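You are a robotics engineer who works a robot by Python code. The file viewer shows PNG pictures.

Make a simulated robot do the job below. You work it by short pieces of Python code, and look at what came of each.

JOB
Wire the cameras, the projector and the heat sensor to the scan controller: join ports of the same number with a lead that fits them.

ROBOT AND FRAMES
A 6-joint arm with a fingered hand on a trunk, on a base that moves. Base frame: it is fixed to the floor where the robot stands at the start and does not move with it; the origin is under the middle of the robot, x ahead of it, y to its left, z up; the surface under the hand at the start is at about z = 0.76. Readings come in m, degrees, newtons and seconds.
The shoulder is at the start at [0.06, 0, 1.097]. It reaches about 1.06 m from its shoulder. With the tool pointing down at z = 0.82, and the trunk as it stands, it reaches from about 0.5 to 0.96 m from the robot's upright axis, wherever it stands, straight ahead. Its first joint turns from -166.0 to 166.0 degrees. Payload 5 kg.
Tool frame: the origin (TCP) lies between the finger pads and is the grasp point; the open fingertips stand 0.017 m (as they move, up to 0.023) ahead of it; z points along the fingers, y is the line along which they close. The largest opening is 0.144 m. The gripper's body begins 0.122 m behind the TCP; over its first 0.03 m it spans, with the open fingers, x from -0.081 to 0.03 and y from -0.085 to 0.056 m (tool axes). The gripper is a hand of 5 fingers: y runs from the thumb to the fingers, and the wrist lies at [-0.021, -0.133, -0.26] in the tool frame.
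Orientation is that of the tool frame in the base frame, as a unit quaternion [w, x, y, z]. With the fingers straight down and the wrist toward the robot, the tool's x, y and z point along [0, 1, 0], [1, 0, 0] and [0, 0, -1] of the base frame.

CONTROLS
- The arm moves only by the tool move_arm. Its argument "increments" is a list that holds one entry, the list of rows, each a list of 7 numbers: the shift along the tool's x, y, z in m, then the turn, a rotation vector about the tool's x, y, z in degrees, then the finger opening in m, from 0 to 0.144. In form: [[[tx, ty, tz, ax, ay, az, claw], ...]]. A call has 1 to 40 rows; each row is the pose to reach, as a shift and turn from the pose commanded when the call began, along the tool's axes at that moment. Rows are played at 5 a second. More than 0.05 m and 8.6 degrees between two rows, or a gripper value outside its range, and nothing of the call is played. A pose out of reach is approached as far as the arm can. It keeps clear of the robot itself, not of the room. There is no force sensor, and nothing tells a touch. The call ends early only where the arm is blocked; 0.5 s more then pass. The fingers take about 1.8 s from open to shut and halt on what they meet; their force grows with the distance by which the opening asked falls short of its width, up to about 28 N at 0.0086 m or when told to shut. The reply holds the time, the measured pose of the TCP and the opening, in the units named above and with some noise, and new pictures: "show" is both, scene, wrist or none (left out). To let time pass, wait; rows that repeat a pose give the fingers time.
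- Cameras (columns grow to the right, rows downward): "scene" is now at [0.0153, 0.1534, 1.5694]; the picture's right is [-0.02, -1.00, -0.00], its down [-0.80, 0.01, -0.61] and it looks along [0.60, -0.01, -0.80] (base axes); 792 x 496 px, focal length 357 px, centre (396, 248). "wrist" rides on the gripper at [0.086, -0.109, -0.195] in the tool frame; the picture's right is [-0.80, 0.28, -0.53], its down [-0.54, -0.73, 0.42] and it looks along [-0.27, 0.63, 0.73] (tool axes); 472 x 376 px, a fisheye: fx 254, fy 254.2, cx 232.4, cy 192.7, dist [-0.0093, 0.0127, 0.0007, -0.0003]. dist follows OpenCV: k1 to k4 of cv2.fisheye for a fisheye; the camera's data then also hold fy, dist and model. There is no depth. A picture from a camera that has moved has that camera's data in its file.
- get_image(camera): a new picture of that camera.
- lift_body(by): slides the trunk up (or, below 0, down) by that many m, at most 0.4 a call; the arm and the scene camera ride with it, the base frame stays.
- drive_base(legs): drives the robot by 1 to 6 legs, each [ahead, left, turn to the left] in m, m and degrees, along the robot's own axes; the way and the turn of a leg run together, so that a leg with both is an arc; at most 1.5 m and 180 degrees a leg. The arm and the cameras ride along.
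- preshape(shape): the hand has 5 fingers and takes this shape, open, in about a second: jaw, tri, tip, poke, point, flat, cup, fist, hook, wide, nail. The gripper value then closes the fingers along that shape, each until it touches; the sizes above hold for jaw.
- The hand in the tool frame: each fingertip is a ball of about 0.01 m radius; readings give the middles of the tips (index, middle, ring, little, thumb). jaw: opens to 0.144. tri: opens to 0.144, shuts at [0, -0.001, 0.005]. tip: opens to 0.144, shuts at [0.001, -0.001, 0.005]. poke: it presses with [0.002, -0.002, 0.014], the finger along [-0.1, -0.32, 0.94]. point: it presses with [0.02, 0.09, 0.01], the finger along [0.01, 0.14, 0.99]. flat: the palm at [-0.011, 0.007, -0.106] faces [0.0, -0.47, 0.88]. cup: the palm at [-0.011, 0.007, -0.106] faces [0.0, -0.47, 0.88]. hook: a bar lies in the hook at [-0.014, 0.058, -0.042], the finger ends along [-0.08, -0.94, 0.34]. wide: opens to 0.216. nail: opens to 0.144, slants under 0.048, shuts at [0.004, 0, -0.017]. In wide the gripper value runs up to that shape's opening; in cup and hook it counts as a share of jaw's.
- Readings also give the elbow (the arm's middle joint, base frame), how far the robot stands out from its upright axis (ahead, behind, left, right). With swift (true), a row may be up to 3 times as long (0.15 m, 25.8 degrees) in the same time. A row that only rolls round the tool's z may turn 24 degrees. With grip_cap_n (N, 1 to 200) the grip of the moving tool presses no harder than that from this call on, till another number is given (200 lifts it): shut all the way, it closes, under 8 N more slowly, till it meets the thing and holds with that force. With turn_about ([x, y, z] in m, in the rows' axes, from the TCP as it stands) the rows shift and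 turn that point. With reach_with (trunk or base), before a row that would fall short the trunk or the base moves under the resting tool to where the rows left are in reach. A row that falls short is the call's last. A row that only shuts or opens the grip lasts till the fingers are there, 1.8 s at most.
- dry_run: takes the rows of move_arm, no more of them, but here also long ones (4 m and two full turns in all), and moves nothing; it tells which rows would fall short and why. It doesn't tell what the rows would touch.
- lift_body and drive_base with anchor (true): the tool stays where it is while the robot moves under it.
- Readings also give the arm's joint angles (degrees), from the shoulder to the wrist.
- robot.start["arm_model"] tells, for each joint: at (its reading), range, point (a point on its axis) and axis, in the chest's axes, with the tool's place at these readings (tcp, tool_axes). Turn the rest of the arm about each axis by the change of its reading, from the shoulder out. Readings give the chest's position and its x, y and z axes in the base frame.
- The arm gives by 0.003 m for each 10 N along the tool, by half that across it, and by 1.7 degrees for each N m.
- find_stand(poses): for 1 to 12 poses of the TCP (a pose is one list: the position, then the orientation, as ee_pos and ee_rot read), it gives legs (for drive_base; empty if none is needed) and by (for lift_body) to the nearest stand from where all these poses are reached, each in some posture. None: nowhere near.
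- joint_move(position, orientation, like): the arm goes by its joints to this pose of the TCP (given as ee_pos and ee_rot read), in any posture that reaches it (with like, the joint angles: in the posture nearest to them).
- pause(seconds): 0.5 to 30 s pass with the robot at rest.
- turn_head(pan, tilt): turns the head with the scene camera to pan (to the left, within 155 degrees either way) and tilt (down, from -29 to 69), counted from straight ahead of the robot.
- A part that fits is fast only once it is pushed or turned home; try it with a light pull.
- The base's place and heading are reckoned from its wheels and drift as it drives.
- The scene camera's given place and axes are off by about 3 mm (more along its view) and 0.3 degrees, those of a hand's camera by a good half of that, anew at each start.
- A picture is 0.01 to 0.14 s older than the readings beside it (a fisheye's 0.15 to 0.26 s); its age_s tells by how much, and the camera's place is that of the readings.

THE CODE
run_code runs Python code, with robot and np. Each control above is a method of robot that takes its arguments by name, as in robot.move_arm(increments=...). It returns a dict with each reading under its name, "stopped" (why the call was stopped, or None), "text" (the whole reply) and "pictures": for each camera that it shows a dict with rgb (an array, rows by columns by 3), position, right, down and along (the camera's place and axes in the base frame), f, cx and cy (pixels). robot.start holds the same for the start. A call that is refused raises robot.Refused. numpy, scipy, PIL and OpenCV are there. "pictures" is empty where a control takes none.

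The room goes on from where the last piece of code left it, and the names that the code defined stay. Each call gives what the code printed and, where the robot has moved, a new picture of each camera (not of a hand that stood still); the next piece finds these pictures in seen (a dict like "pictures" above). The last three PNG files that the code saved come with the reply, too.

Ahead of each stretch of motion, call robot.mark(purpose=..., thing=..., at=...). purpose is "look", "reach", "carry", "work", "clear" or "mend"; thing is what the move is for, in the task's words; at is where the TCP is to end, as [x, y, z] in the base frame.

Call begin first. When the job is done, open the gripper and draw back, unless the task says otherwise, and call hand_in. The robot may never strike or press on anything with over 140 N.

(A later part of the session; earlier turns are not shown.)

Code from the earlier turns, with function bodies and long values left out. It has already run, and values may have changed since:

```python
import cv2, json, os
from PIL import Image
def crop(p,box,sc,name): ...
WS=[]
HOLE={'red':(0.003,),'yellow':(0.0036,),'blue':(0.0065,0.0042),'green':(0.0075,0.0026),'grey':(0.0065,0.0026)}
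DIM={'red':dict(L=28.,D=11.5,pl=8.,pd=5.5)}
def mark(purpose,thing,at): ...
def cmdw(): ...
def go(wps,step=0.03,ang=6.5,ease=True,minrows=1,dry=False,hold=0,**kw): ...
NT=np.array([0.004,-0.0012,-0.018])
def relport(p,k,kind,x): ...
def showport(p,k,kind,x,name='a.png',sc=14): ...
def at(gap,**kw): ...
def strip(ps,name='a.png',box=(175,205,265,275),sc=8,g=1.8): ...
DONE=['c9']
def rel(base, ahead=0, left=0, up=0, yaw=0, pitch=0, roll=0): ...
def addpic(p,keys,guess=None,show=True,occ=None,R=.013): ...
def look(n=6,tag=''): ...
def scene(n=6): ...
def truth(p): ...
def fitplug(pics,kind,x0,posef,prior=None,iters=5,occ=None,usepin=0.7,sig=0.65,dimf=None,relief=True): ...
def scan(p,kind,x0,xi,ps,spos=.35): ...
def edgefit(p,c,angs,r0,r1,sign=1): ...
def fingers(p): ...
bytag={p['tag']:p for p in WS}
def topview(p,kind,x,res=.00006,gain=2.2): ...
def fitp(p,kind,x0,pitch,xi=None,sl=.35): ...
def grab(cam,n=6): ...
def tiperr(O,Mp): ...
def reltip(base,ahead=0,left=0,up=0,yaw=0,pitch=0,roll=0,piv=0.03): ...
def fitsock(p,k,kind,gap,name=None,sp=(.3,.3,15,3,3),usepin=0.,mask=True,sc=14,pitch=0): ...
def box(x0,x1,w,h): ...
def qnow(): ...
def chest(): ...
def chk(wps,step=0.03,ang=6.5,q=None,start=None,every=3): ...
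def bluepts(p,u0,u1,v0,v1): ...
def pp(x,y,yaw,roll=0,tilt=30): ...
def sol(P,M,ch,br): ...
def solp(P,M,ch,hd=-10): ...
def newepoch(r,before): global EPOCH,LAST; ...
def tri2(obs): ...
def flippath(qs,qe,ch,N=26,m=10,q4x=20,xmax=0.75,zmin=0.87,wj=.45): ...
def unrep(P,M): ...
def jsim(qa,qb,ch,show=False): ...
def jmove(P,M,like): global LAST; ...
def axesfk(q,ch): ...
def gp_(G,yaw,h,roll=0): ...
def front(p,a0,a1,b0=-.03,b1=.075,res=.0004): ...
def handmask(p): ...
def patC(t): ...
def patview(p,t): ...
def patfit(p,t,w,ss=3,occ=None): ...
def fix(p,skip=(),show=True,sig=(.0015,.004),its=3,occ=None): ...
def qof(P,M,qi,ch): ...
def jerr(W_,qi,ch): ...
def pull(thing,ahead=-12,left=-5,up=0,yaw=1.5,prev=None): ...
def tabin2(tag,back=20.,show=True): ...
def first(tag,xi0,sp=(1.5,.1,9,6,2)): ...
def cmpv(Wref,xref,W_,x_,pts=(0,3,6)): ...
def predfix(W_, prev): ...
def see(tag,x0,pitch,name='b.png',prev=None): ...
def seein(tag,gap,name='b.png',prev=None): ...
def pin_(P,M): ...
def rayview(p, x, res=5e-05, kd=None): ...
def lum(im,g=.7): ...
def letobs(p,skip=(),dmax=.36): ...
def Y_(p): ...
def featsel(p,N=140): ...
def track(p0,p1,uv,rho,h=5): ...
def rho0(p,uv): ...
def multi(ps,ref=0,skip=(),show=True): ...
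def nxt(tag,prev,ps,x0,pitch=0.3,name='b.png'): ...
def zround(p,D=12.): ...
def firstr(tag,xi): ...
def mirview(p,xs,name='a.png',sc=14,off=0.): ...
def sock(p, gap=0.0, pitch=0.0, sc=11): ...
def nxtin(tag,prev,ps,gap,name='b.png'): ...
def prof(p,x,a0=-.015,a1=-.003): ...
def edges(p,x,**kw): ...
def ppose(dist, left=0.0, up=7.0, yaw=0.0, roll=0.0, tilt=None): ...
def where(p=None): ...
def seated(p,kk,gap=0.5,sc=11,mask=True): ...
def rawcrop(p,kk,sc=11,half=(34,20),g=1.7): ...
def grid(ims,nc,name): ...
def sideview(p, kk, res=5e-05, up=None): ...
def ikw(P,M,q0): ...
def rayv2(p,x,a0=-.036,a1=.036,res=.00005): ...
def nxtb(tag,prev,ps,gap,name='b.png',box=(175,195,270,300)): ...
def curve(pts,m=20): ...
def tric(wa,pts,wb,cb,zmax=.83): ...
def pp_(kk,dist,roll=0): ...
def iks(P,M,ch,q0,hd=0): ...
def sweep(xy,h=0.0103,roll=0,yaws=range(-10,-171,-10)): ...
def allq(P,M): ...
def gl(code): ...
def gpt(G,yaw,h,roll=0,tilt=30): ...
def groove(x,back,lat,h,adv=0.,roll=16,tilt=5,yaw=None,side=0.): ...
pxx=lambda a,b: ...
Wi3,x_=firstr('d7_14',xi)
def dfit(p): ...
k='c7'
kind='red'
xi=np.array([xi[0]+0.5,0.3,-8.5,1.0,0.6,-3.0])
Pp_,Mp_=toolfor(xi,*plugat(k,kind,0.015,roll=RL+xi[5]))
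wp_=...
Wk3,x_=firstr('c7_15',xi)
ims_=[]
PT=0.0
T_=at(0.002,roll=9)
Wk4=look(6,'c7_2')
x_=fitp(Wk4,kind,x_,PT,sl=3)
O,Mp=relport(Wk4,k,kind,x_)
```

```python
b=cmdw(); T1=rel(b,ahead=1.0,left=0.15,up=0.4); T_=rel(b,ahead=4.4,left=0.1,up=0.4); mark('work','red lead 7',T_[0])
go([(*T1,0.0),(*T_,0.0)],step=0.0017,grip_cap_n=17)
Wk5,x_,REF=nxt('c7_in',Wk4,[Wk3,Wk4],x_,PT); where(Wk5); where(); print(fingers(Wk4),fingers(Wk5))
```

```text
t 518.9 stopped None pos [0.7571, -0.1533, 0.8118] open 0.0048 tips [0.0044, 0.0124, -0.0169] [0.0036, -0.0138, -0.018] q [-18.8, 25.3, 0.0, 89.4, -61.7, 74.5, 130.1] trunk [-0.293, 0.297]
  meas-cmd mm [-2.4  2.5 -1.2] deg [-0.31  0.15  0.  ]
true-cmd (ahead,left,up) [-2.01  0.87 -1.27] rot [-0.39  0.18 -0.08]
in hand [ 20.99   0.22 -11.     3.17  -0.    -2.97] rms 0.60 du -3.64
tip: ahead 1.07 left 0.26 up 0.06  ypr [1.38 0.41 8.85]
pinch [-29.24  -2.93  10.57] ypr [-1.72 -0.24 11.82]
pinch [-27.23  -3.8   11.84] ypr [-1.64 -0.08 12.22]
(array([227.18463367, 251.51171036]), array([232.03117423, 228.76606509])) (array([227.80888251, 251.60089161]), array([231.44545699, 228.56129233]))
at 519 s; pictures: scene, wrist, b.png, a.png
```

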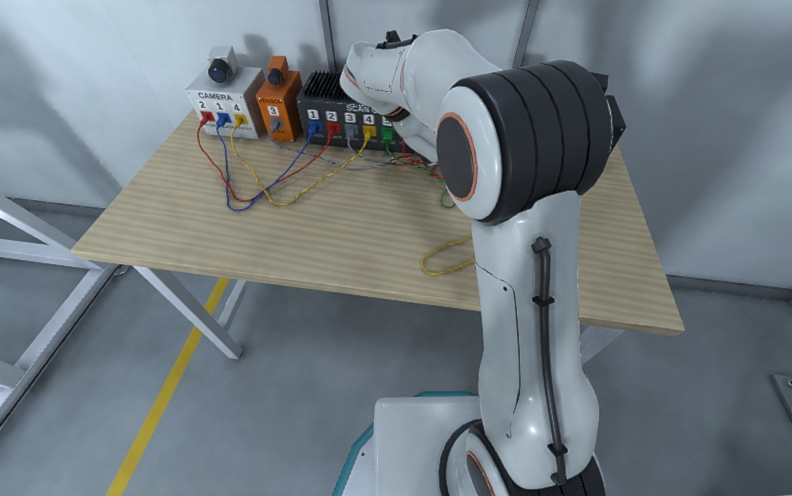

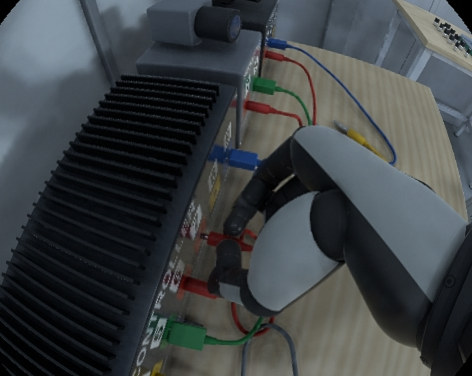

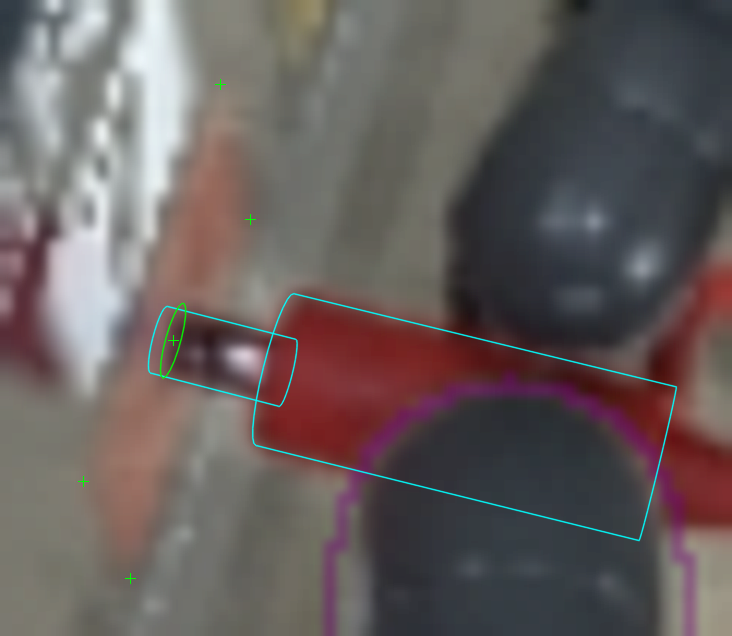

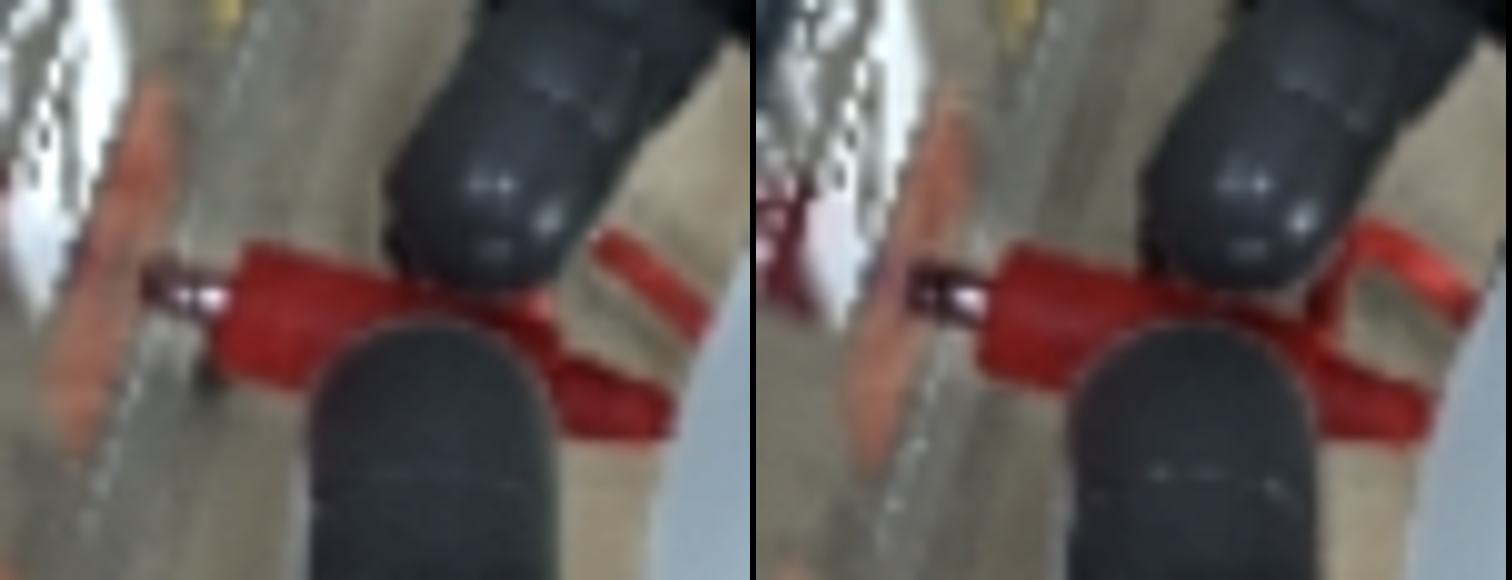

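```python
b=reltip(cmdw(),yaw=-1.6,piv=0.029); T_=rel(b,ahead=4.5,left=-0.3,up=0.2); mark('work','red lead 7',T_[0])
go([(*T_,0.0)],step=0.0018,grip_cap_n=19)
Wk6,x_,REF=nxt('c7_in2',Wk5,[Wk3,Wk4,Wk5],x_,PT); where(Wk6); where(); print(fingers(Wk6))
```

```text
t 520.4 stopped None pos [0.7599, -0.1543, 0.8133] open 0.0045 tips [0.0044, 0.0124, -0.0169] [0.001, -0.0146, -0.0181] q [-18.7, 26.4, 0.0, 87.6, -61.5, 76.2, 129.7] trunk [-0.293, 0.297]
  meas-cmd mm [-4.2  1.9  0.1] deg [0.16 0.31 0.43]
true-cmd (ahead,left,up) [-3.04  1.33 -0.57] rot [-0.05  0.33  0.23]
in hand [ 18.91   0.33 -10.99   2.35   0.    -2.97] rms 0.59 du -2.36
tip: ahead 2.51 left 0.32 up 0.83  ypr [-0.71  0.1   9.18]
pinch [-25.76  -1.96  11.47] ypr [-3.01 -0.4  12.15]
pinch [-22.72  -3.29  12.04] ypr [-3.24 -0.08 12.22]
(array([229.57152234, 251.78821532]), array([231.92839791, 228.4893834 ]))
at 520 s; pictures: scene, wrist, b.png, a.png
```

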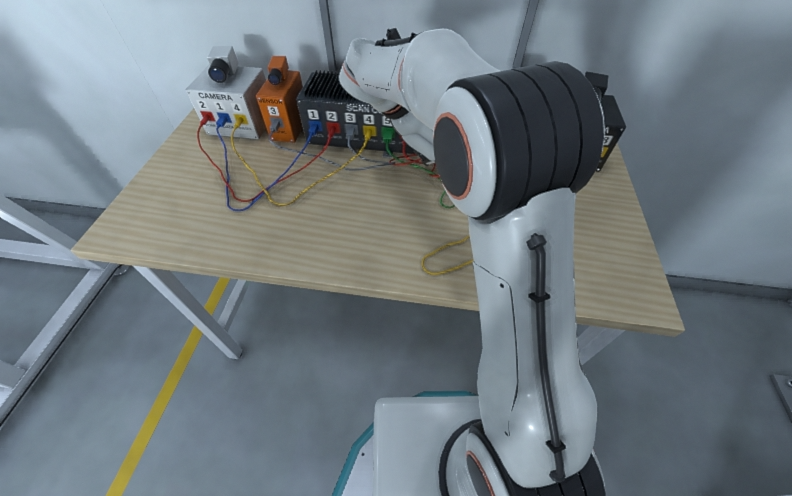

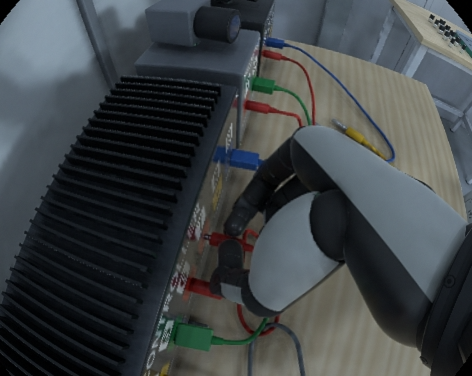

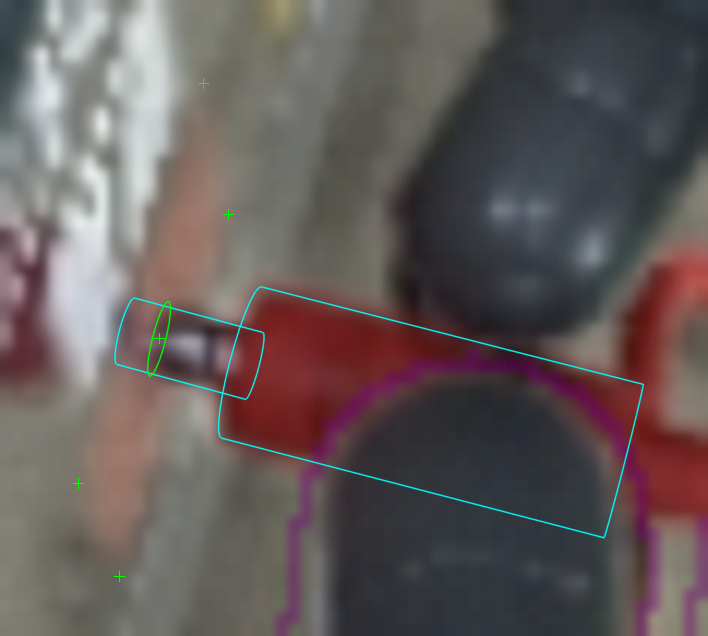

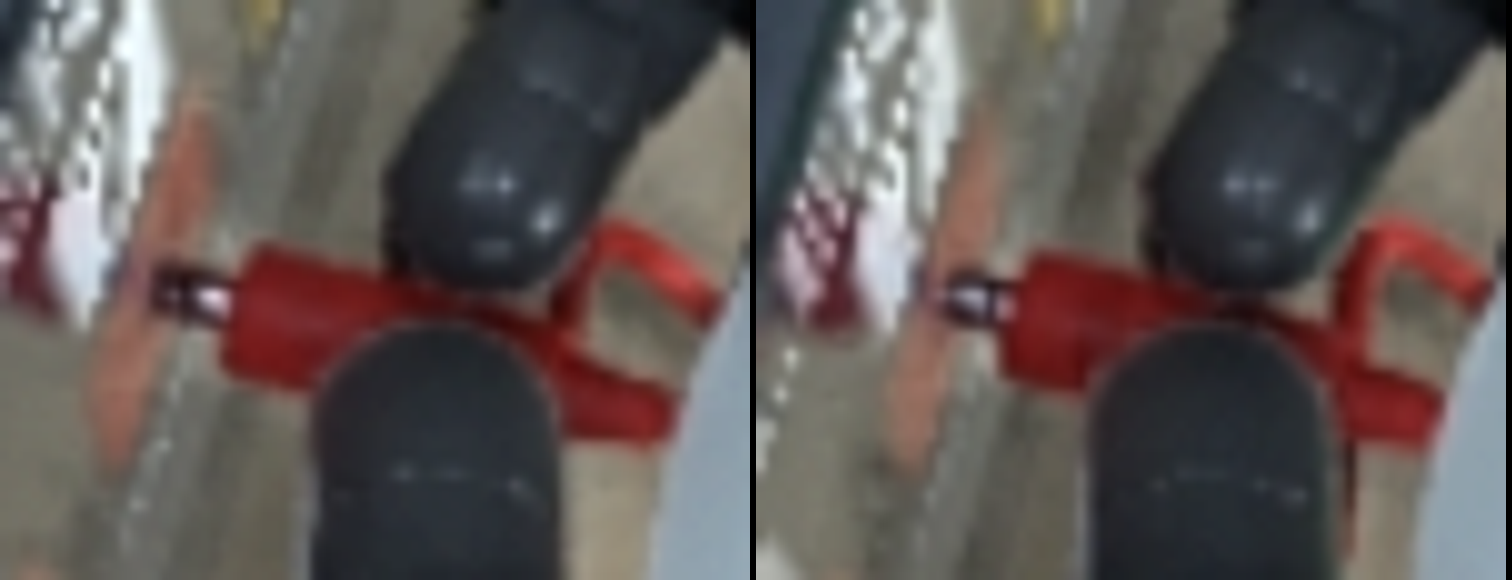

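```python
import inspect
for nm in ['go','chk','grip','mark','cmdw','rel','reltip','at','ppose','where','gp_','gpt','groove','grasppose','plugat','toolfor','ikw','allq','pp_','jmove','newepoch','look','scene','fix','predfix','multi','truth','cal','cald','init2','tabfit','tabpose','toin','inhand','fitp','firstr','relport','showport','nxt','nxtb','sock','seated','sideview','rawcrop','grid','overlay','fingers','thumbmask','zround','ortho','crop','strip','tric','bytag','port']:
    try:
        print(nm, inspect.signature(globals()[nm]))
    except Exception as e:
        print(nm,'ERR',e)
print(k,kind,DONE)
print(where())
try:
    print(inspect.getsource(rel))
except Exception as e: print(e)
```

```text
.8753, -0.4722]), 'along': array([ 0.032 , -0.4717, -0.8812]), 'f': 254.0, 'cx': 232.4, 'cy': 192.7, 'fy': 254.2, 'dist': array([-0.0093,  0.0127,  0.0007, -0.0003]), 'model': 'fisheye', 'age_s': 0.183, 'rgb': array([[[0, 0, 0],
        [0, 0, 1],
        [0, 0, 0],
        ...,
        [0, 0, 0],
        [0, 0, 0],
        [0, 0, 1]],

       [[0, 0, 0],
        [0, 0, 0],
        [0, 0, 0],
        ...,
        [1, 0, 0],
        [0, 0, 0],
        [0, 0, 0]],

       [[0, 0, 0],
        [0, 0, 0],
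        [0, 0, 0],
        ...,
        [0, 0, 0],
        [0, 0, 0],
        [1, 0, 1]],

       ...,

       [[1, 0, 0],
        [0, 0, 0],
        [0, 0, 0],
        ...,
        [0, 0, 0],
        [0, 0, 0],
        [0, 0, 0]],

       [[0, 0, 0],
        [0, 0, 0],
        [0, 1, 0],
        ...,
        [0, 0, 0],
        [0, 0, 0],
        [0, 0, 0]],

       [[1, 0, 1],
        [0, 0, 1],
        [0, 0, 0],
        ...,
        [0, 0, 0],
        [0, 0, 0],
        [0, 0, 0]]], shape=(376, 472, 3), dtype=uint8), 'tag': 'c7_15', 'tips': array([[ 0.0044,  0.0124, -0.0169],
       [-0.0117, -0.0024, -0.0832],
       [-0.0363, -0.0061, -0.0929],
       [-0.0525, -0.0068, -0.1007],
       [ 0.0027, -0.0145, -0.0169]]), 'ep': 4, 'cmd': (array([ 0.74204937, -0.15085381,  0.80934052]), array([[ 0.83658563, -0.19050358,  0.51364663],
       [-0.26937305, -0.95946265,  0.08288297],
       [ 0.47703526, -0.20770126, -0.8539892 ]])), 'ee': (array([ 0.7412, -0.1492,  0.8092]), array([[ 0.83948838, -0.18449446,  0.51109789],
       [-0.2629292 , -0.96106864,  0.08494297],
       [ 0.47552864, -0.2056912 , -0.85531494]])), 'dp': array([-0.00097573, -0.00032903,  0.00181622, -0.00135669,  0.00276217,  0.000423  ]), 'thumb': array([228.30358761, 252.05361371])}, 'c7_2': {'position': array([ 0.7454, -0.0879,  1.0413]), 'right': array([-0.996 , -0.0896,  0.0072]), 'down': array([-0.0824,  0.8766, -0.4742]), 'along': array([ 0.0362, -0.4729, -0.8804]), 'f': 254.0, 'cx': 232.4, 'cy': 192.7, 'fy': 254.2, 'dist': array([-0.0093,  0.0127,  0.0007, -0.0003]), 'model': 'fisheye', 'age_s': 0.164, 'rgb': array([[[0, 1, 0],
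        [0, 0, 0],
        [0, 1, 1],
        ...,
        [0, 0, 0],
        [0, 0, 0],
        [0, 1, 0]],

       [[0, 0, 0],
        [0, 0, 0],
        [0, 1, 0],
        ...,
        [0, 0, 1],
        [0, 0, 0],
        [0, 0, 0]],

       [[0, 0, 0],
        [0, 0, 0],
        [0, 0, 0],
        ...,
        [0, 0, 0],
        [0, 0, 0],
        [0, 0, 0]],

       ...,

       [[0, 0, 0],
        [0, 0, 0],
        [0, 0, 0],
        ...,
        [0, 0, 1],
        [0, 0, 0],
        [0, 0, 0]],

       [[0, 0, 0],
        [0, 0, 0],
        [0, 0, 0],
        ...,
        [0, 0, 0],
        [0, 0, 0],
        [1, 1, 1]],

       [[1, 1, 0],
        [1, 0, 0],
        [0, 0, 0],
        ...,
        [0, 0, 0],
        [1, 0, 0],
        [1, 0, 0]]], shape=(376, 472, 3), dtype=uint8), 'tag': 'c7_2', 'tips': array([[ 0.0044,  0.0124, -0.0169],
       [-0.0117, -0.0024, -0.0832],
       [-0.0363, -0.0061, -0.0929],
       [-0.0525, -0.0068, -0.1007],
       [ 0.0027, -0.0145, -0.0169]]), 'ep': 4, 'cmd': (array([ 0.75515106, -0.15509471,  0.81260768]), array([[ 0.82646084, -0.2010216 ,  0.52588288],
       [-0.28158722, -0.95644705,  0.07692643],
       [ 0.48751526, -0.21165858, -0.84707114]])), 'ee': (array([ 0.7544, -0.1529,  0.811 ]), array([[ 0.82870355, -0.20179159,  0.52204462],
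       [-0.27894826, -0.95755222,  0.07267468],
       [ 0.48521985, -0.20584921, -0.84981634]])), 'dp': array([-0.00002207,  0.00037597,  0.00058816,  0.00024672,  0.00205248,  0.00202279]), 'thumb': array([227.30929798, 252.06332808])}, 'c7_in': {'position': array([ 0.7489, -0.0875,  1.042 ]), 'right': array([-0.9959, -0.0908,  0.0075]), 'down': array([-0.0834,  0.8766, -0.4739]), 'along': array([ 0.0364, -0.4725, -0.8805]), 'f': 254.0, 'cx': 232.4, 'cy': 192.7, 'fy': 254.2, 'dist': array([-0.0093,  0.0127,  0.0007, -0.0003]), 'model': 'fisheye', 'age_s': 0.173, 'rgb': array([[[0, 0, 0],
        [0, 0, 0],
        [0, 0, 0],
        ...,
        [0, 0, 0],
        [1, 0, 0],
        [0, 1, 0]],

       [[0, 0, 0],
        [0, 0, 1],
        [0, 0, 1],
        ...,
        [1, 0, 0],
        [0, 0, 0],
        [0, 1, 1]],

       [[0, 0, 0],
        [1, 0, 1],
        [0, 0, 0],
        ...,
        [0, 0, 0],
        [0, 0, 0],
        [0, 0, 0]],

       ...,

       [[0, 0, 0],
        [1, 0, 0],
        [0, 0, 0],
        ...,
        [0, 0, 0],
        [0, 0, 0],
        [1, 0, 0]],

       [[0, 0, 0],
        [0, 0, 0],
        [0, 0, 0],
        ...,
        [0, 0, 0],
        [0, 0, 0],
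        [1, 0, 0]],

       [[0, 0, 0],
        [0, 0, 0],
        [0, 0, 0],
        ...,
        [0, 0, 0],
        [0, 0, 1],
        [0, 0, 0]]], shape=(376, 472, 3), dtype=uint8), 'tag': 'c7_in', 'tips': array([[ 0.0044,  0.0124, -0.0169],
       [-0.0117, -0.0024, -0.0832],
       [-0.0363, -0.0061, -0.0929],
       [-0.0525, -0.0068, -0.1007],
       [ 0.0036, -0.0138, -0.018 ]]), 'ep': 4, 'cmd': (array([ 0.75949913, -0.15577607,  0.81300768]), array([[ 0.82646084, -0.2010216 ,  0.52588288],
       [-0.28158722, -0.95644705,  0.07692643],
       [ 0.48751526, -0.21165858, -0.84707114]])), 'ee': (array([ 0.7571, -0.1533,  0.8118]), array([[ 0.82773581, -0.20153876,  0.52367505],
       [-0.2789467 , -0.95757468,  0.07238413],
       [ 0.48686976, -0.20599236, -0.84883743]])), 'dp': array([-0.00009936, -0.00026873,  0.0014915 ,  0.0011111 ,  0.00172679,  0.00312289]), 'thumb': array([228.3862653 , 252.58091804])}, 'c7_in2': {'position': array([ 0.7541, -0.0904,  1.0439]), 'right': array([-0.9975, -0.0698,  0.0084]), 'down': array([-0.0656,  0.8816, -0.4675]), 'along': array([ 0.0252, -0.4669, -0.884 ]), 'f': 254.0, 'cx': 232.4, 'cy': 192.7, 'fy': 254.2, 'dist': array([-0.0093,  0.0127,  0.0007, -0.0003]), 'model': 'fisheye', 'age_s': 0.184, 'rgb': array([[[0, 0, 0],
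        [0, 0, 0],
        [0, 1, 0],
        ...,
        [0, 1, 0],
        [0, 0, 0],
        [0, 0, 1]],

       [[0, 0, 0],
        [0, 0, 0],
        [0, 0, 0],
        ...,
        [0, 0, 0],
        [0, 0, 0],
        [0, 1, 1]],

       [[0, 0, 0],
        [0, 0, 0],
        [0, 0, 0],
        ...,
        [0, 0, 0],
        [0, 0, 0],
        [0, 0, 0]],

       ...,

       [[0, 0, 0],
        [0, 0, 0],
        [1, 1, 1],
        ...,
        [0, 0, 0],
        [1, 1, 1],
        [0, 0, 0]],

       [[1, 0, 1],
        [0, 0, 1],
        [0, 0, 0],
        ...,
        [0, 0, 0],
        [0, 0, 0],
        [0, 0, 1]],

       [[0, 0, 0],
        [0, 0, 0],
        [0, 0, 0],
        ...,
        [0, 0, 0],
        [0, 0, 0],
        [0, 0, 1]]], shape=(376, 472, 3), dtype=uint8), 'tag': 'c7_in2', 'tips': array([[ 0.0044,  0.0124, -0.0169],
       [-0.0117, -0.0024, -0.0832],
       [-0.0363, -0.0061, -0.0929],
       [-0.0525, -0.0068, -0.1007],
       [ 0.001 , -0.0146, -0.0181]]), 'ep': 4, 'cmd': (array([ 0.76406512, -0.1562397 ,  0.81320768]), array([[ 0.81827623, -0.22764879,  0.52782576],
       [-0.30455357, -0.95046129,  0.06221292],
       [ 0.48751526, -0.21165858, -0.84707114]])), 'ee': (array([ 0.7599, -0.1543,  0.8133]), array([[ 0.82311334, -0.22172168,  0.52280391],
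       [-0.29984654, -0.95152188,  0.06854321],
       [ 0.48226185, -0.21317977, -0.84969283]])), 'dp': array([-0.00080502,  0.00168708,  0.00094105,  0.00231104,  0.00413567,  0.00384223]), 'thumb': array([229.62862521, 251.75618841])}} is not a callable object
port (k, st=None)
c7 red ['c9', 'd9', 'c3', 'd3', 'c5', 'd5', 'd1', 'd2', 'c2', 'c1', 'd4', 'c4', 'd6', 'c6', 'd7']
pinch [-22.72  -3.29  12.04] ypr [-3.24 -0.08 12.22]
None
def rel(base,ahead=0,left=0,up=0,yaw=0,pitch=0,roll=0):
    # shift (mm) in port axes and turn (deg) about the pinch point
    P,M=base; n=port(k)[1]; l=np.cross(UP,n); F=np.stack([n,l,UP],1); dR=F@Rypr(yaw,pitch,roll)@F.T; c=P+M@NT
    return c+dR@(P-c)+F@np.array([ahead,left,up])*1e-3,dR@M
at 520 s; pictures: none, as the robot has not moved
```

```python
print(DIM, HOLE)
T=rel(cmdw(),ahead=8,left=-0.5,up=-0.5)
mark('work','red lead plug into controller port 7',T[0]+T[1]@NT)
r=go([(*T,0.0)],step=0.0025,hold=1,grip_cap_n=20); where()
Wk7,xs=nxtb('c7_in3',Wk6,[Wk4,Wk5,Wk6],3.0)
```

```text
{'red': {'L': 30, 'D': 12, 'pl': 9.3, 'pd': 5.3}, 'blue': {'L': 29.4, 'W': 15.0, 'H': 12.0, 'pl': 12.0, 'pw': 11.5, 'ph': 8.0}, 'grey': {'L': 28.4, 'W': 15.0, 'H': 11.1, 'pl': 9.3, 'pw': 11.8, 'ph': 5.0}, 'green': {'L': 29.3, 'W': 19.3, 'H': 11.0, 'pl': 8.6, 'pw': 14.0, 'ph': 4.5}, 'yellow': {'L': 30.0, 'D': 12.2, 'pl': 29.5, 'pd': 6.3}} {'red': (0.003,), 'yellow': (0.0036,), 'blue': (0.0065, 0.0042), 'green': (0.0075, 0.0026), 'grey': (0.0065, 0.0026)}
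t 522.0 stopped None pos [0.7687, -0.1554, 0.8134] open 0.0046 tips [0.0046, 0.0117, -0.0141] [0.0008, -0.0129, -0.0181] q [-18.3, 27.4, 0.0, 86.1, -61.4, 76.2, 129.0] trunk [-0.293, 0.297]
  meas-cmd mm [-3.1  2.7  0.7] deg [0.02 0.31 0.5 ]
pinch [-14.72  -3.79  11.54] ypr [-3.24 -0.08 12.22]
true-cmd (ahead,left,up) [-3.54  0.99 -1.08] rot [-0.06  0.35  0.3 ]
pinch [-18.26  -2.8   10.46] ypr [-2.94 -0.43 12.14]
socket: gap,left,up,ypr [ 2.93 -0.17  0.04  1.4   0.   -0.02] | in hand [ 15.3  -0.1 -10.6   4.3  -0.5 -12.2] du -1.1
at 522 s; pictures: scene, wrist, b.png
```

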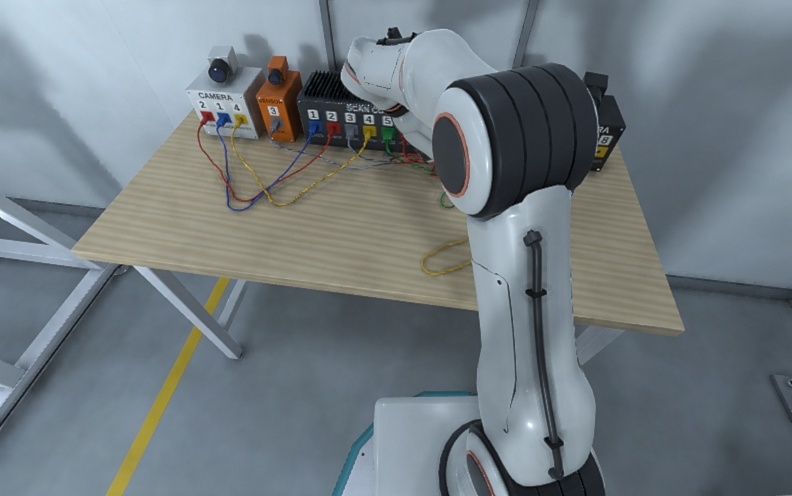

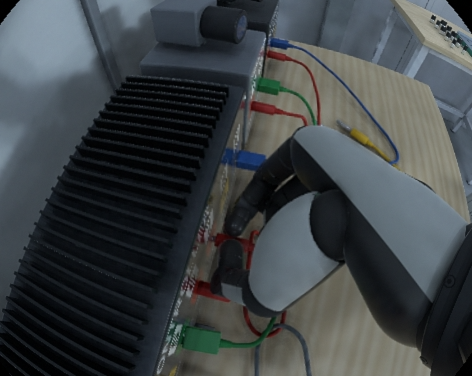

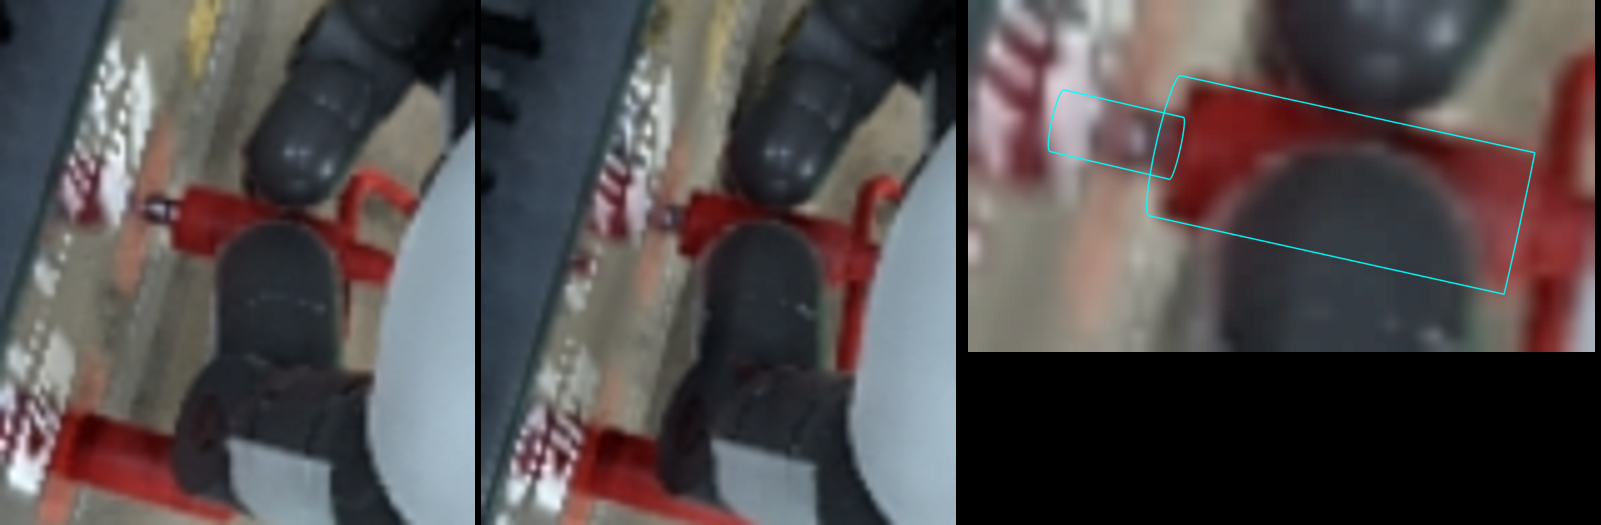

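```python
print([ (p['tag']) for p in WS[-8:]])
for p in (Wk5,Wk6,Wk7):
    where(p)
for zz in (-9.5,-11):
    x0=np.array([14,0.5,zz,3,0.3,-12.]); x=fitp(Wk7,kind,x0,0.3,sl=3); relport(Wk7,k,kind,x)
showport(Wk7,k,kind,x,'b.png',sc=14)
strip([Wk4,Wk5,Wk6,Wk7],'a.png',box=(195,222,255,262),sc=8)
```

```text
['r3a_pre', 'r3a_down', 'r3a_shut', 'c7_15', 'c7_2', 'c7_in', 'c7_in2', 'c7_in3']
pinch [-29.23  -2.88  10.47] ypr [-1.7  -0.2  11.91]
pinch [-25.74  -2.01  11.36] ypr [-2.99 -0.38 12.16]
pinch [-18.26  -2.8   10.46] ypr [-2.94 -0.43 12.14]
in hand [ 13.97   0.61  -9.5    4.73   0.3  -12.05] rms 0.59 du -1.05
tip: ahead 5.06 left 0.45 up 1.65  ypr [1.62 0.86 0.09]
in hand [ 14.23  -0.25 -11.     4.87   0.3  -12.07] rms 0.58 du -1.05
tip: ahead 5.28 left -0.01 up 0.02  ypr [1.76 0.89 0.07]
at 522 s; pictures: b.png, a.png
```

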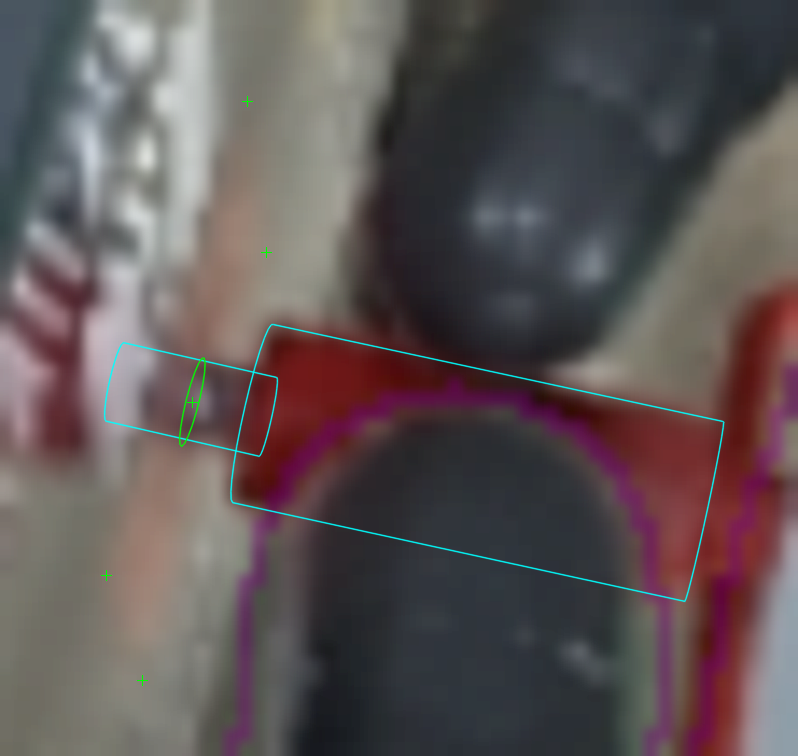

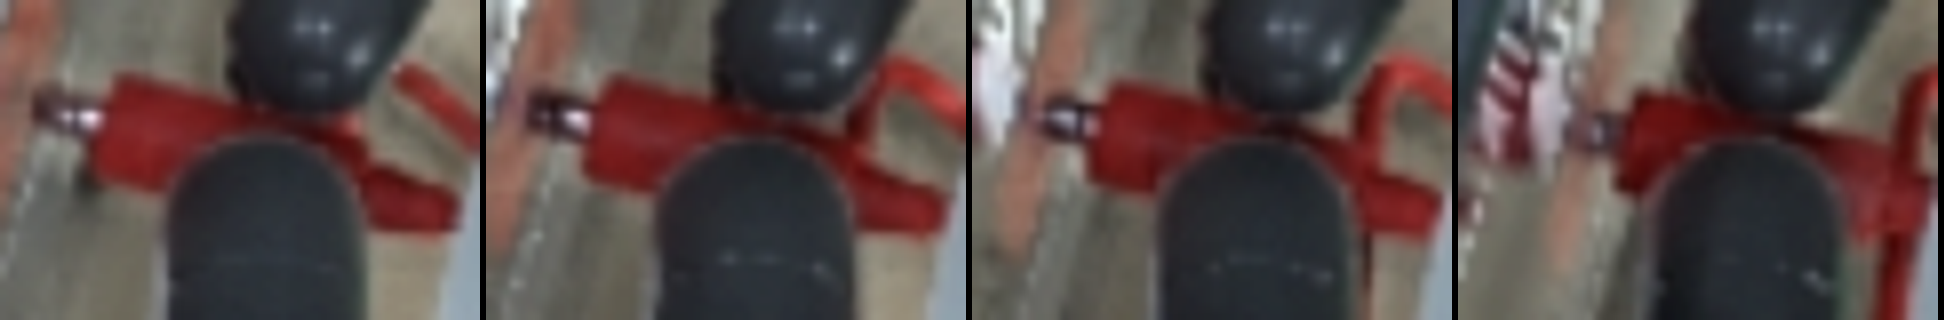

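```python
b=cmdw(); T1=rel(b,ahead=-3,left=1.0,yaw=-2.5); T2=rel(b,ahead=4.2,left=1.3,yaw=-2.5)
mark('work','red lead plug into controller port 7',T2[0]+T2[1]@NT)
r=go([(*T1,0.0),(*T2,0.0)],step=0.0025,hold=1,grip_cap_n=22); where()
Wk8,xs=nxtb('c7_in4',Wk7,[Wk5,Wk6,Wk7],1.0)
x=fitp(Wk8,kind,np.array([13,0.3,-10.5,5,0.3,-12.]),0.3,sl=3); relport(Wk8,k,kind,x)
strip([Wk6,Wk7,Wk8],'a.png',box=(195,222,255,262),sc=10)
```

```text
t 523.8 stopped None pos [0.7727, -0.1544, 0.8121] open 0.0045 tips [0.0046, 0.0117, -0.0141] [0.002, -0.0132, -0.0178] q [-18.7, 29.2, 0.0, 83.6, -62.2, 79.0, 130.1] trunk [-0.293, 0.297]
  meas-cmd mm [-3.6  3.5 -0.6] deg [0.04 0.04 0.22]
pinch [-10.52  -2.49  11.54] ypr [-5.74 -0.08 12.22]
true-cmd (ahead,left,up) [-5.06  2.06 -1.6 ] rot [-0.03  0.08  0.14]
pinch [-15.58  -0.43   9.94] ypr [-5.6  -0.16 12.18]
socket: gap,left,up,ypr [ 0.57  0.08 -0.02 -4.77 -0.    0.01] | in hand [ 14.9  -0.3 -10.1   0.8  -0.  -12.2] du -3.1
in hand [ 14.48  -0.43 -10.5    1.36   0.3  -12.06] rms 0.68 du -3.11
tip: ahead 8.28 left -0.44 up -0.24  ypr [-4.33  0.43  0.12]
at 524 s; pictures: scene, wrist, b.png, a.png
```

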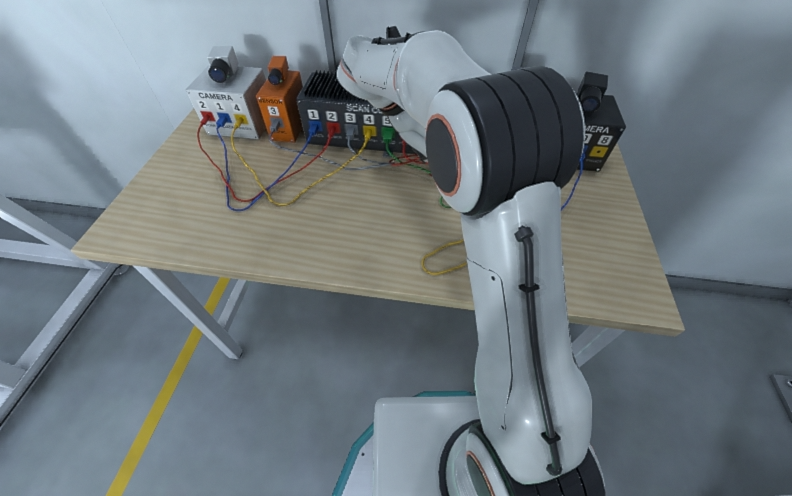

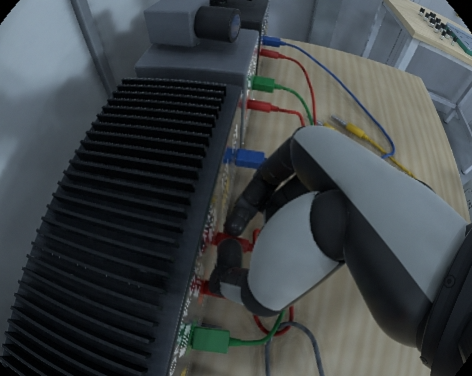

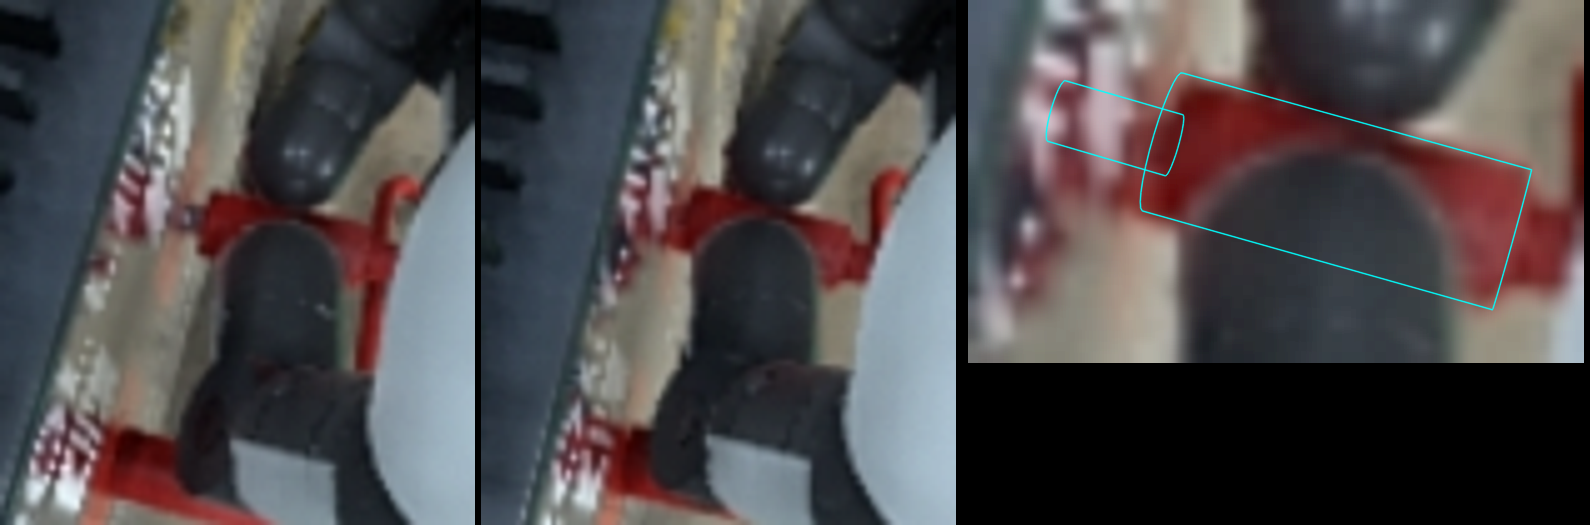

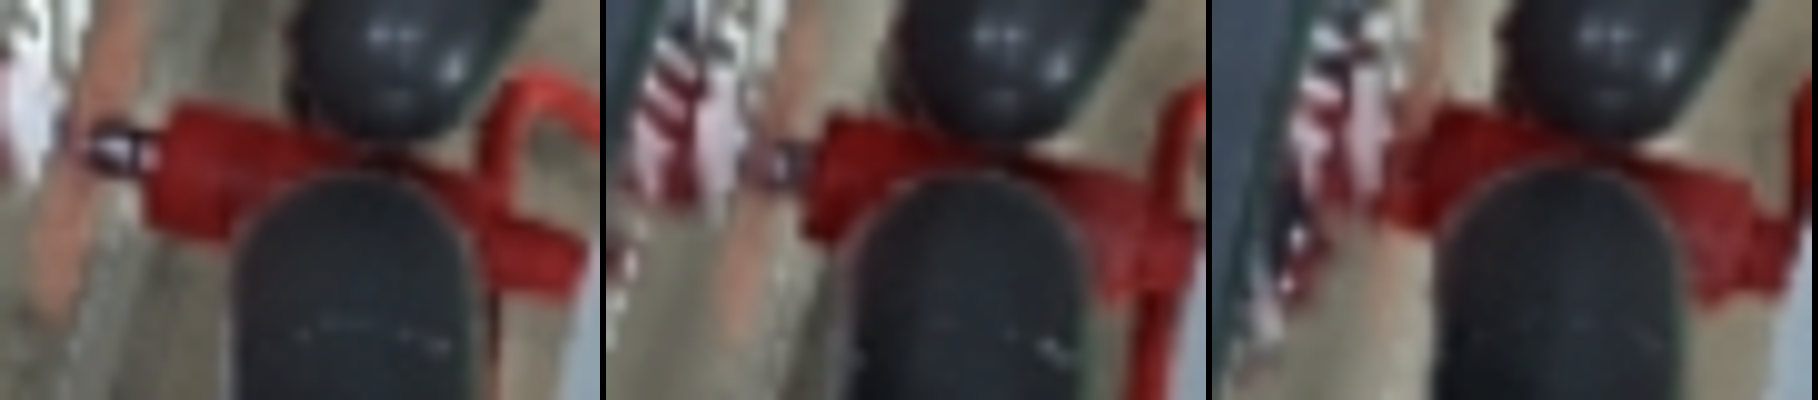

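```python
b=cmdw(); T2=rel(b,ahead=1.6,left=-1.3,yaw=1.0)
mark('work','red lead plug into controller port 7',T2[0]+T2[1]@NT)
r=go([(*T2,0.0)],step=0.001,hold=1,grip_cap_n=24); where()
Wk9,xs=nxtb('c7_in5',Wk8,[Wk6,Wk7,Wk8],0.0)
x=fitp(Wk9,kind,np.array([14,0.,-10.5,3,0.3,-12.]),0.3,sl=3); relport(Wk9,k,kind,x)
strip([Wk7,Wk8,Wk9],'a.png',box=(195,222,255,262),sc=10)
```

```text
t 524.6 stopped None pos [0.7734, -0.1548, 0.8114] open 0.0051 tips [0.0056, 0.0123, -0.0158] [0.0029, -0.0131, -0.0175] q [-18.4, 29.0, 0.0, 83.8, -61.9, 78.4, 129.5] trunk [-0.293, 0.297]
  meas-cmd mm [-4.2  4.5 -1.3] deg [-0.07  0.24  0.17]
pinch [-8.92 -3.79 11.54] ypr [-4.74 -0.08 12.22]
true-cmd (ahead,left,up) [-5.55  2.95 -1.53] rot [ 0.01  0.27 -0.25]
pinch [-14.47  -0.84  10.01] ypr [-5.   -0.35 12.21]
socket: gap,left,up,ypr [-0.36  0.07 -0.02 -3.37 -0.    0.01] | in hand [ 14.8  -0.4 -10.2   1.7  -0.  -12.2] du -3.4
in hand [ 16.1   -0.51 -10.5    2.5    0.3  -12.09] rms 0.71 du -3.41
tip: ahead 10.99 left -0.28 up -0.15  ypr [-2.61  0.48  0.12]
at 525 s; pictures: scene, wrist, b.png, a.png
```

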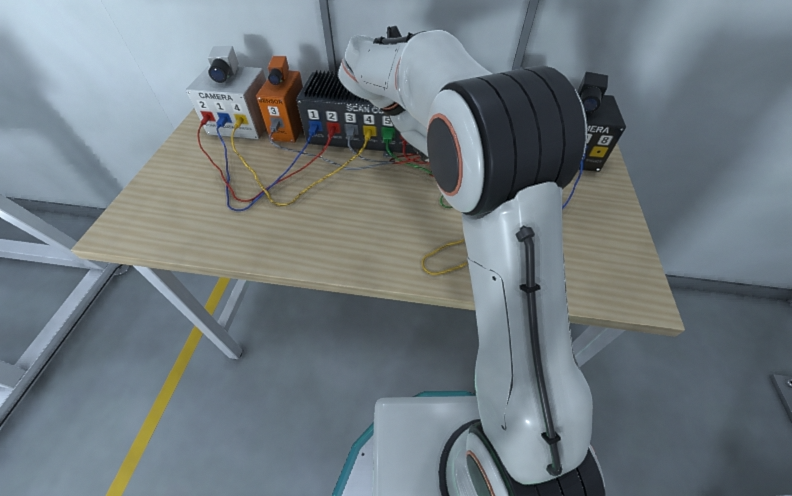

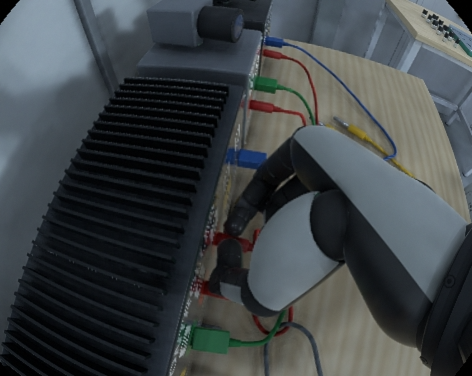

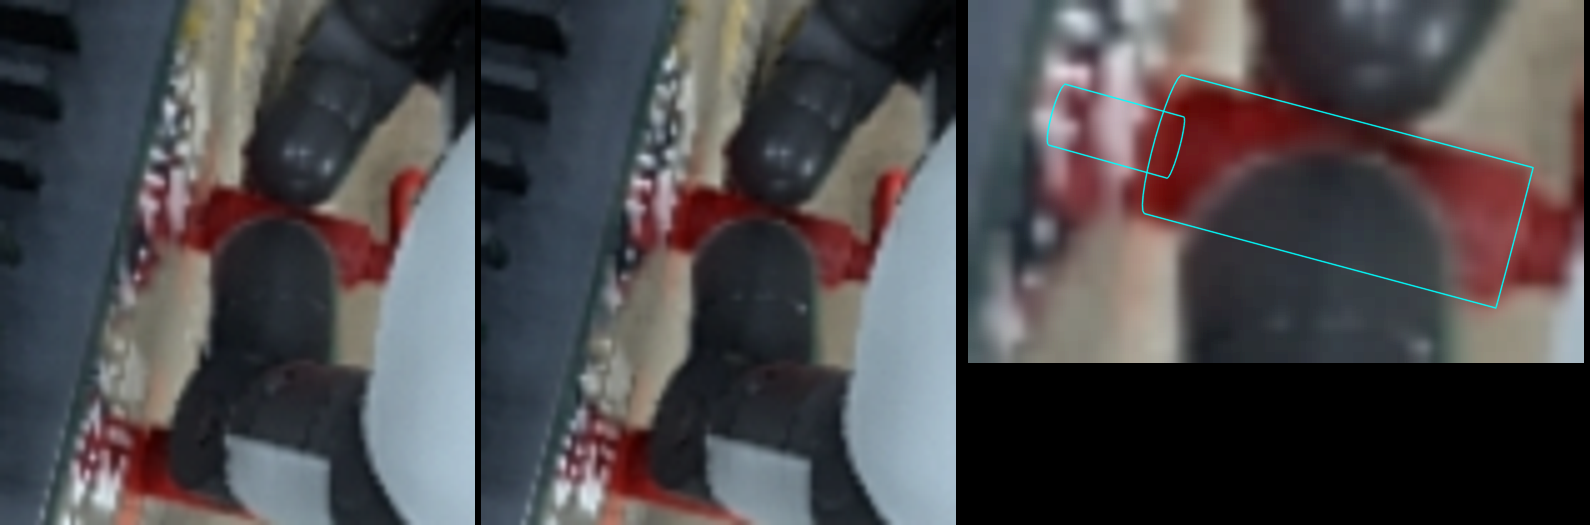

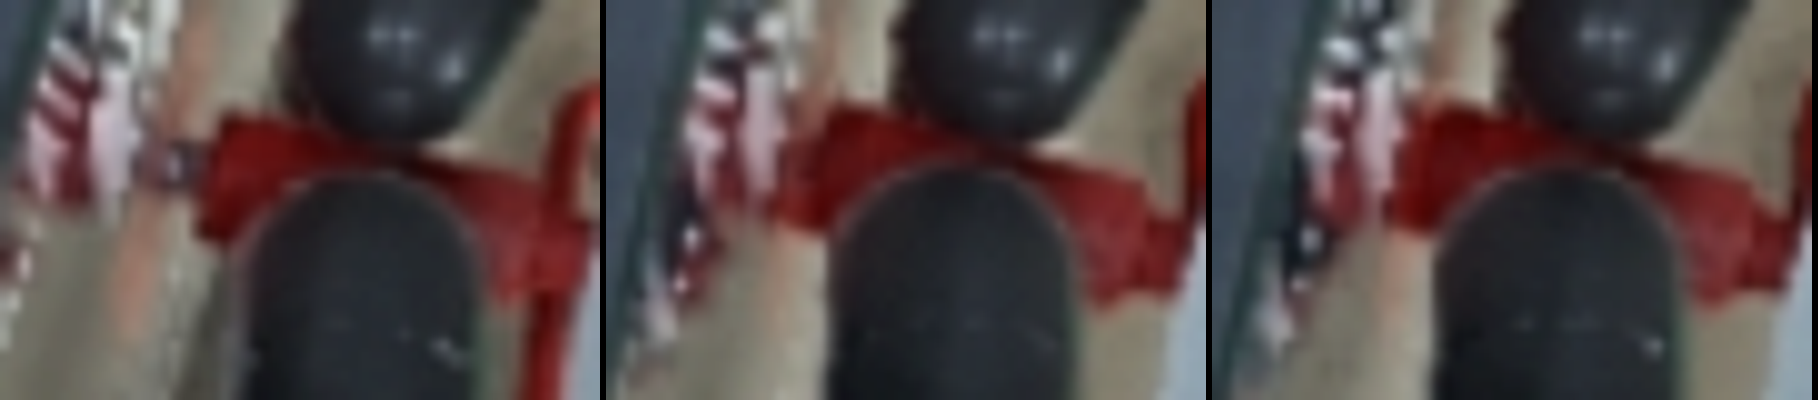

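```python
b=cmdw(); T1=rel(b,ahead=-4,left=0.5,up=-0.2,yaw=1.5); T2=rel(b,ahead=-10.5,left=0.7,up=-0.3,yaw=2.0)
mark('work','red lead plug in controller port 7: light pull',T2[0]+T2[1]@NT)
r=go([(*T1,0.0)],step=0.004,grip_cap_n=8)
r=go([(*T2,0.0)],step=0.003,hold=1,grip_cap_n=3); where()
Wk10,xs=nxtb('c7_pull',Wk9,[Wk7,Wk8,Wk9],0.0)
strip([Wk8,Wk9,Wk10],'a.png',box=(190,222,250,262),sc=10)
```

```text
t 525.4 stopped None pos [0.7732, -0.1556, 0.8115] open 0.0047 tips [0.0056, 0.0123, -0.0158] [0.0028, -0.0136, -0.018] q [-18.3, 27.9, 0.0, 85.6, -61.7, 76.2, 129.1] trunk [-0.293, 0.297]
  meas-cmd mm [-0.5  2.4 -1. ] deg [-0.18  0.1   0.67]
t 526.8 stopped None pos [0.7661, -0.1555, 0.8107] open 0.0055 tips [0.0051, 0.0129, -0.0159] [0.004, -0.015, -0.0181] q [-18.6, 27.0, 0.0, 86.8, -61.7, 76.1, 129.6] trunk [-0.293, 0.297]
  meas-cmd mm [-1.2  1.1 -1.7] deg [-0.24  0.23  0.04]
pinch [-19.42  -3.09  11.24] ypr [-2.74 -0.08 12.22]
true-cmd (ahead,left,up) [-1.01  1.07 -0.8 ] rot [-0.25  0.14 -0.19]
pinch [-20.43  -2.02  10.44] ypr [-2.94 -0.21 11.96]
socket: gap,left,up,ypr [-0.67 -0.1   0.04 -0.7  -0.   -0.04] | in hand [ 21.   -0.  -10.6   2.2  -0.3 -12. ] du -6.2
at 527 s; pictures: scene, wrist, b.png, a.png
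```

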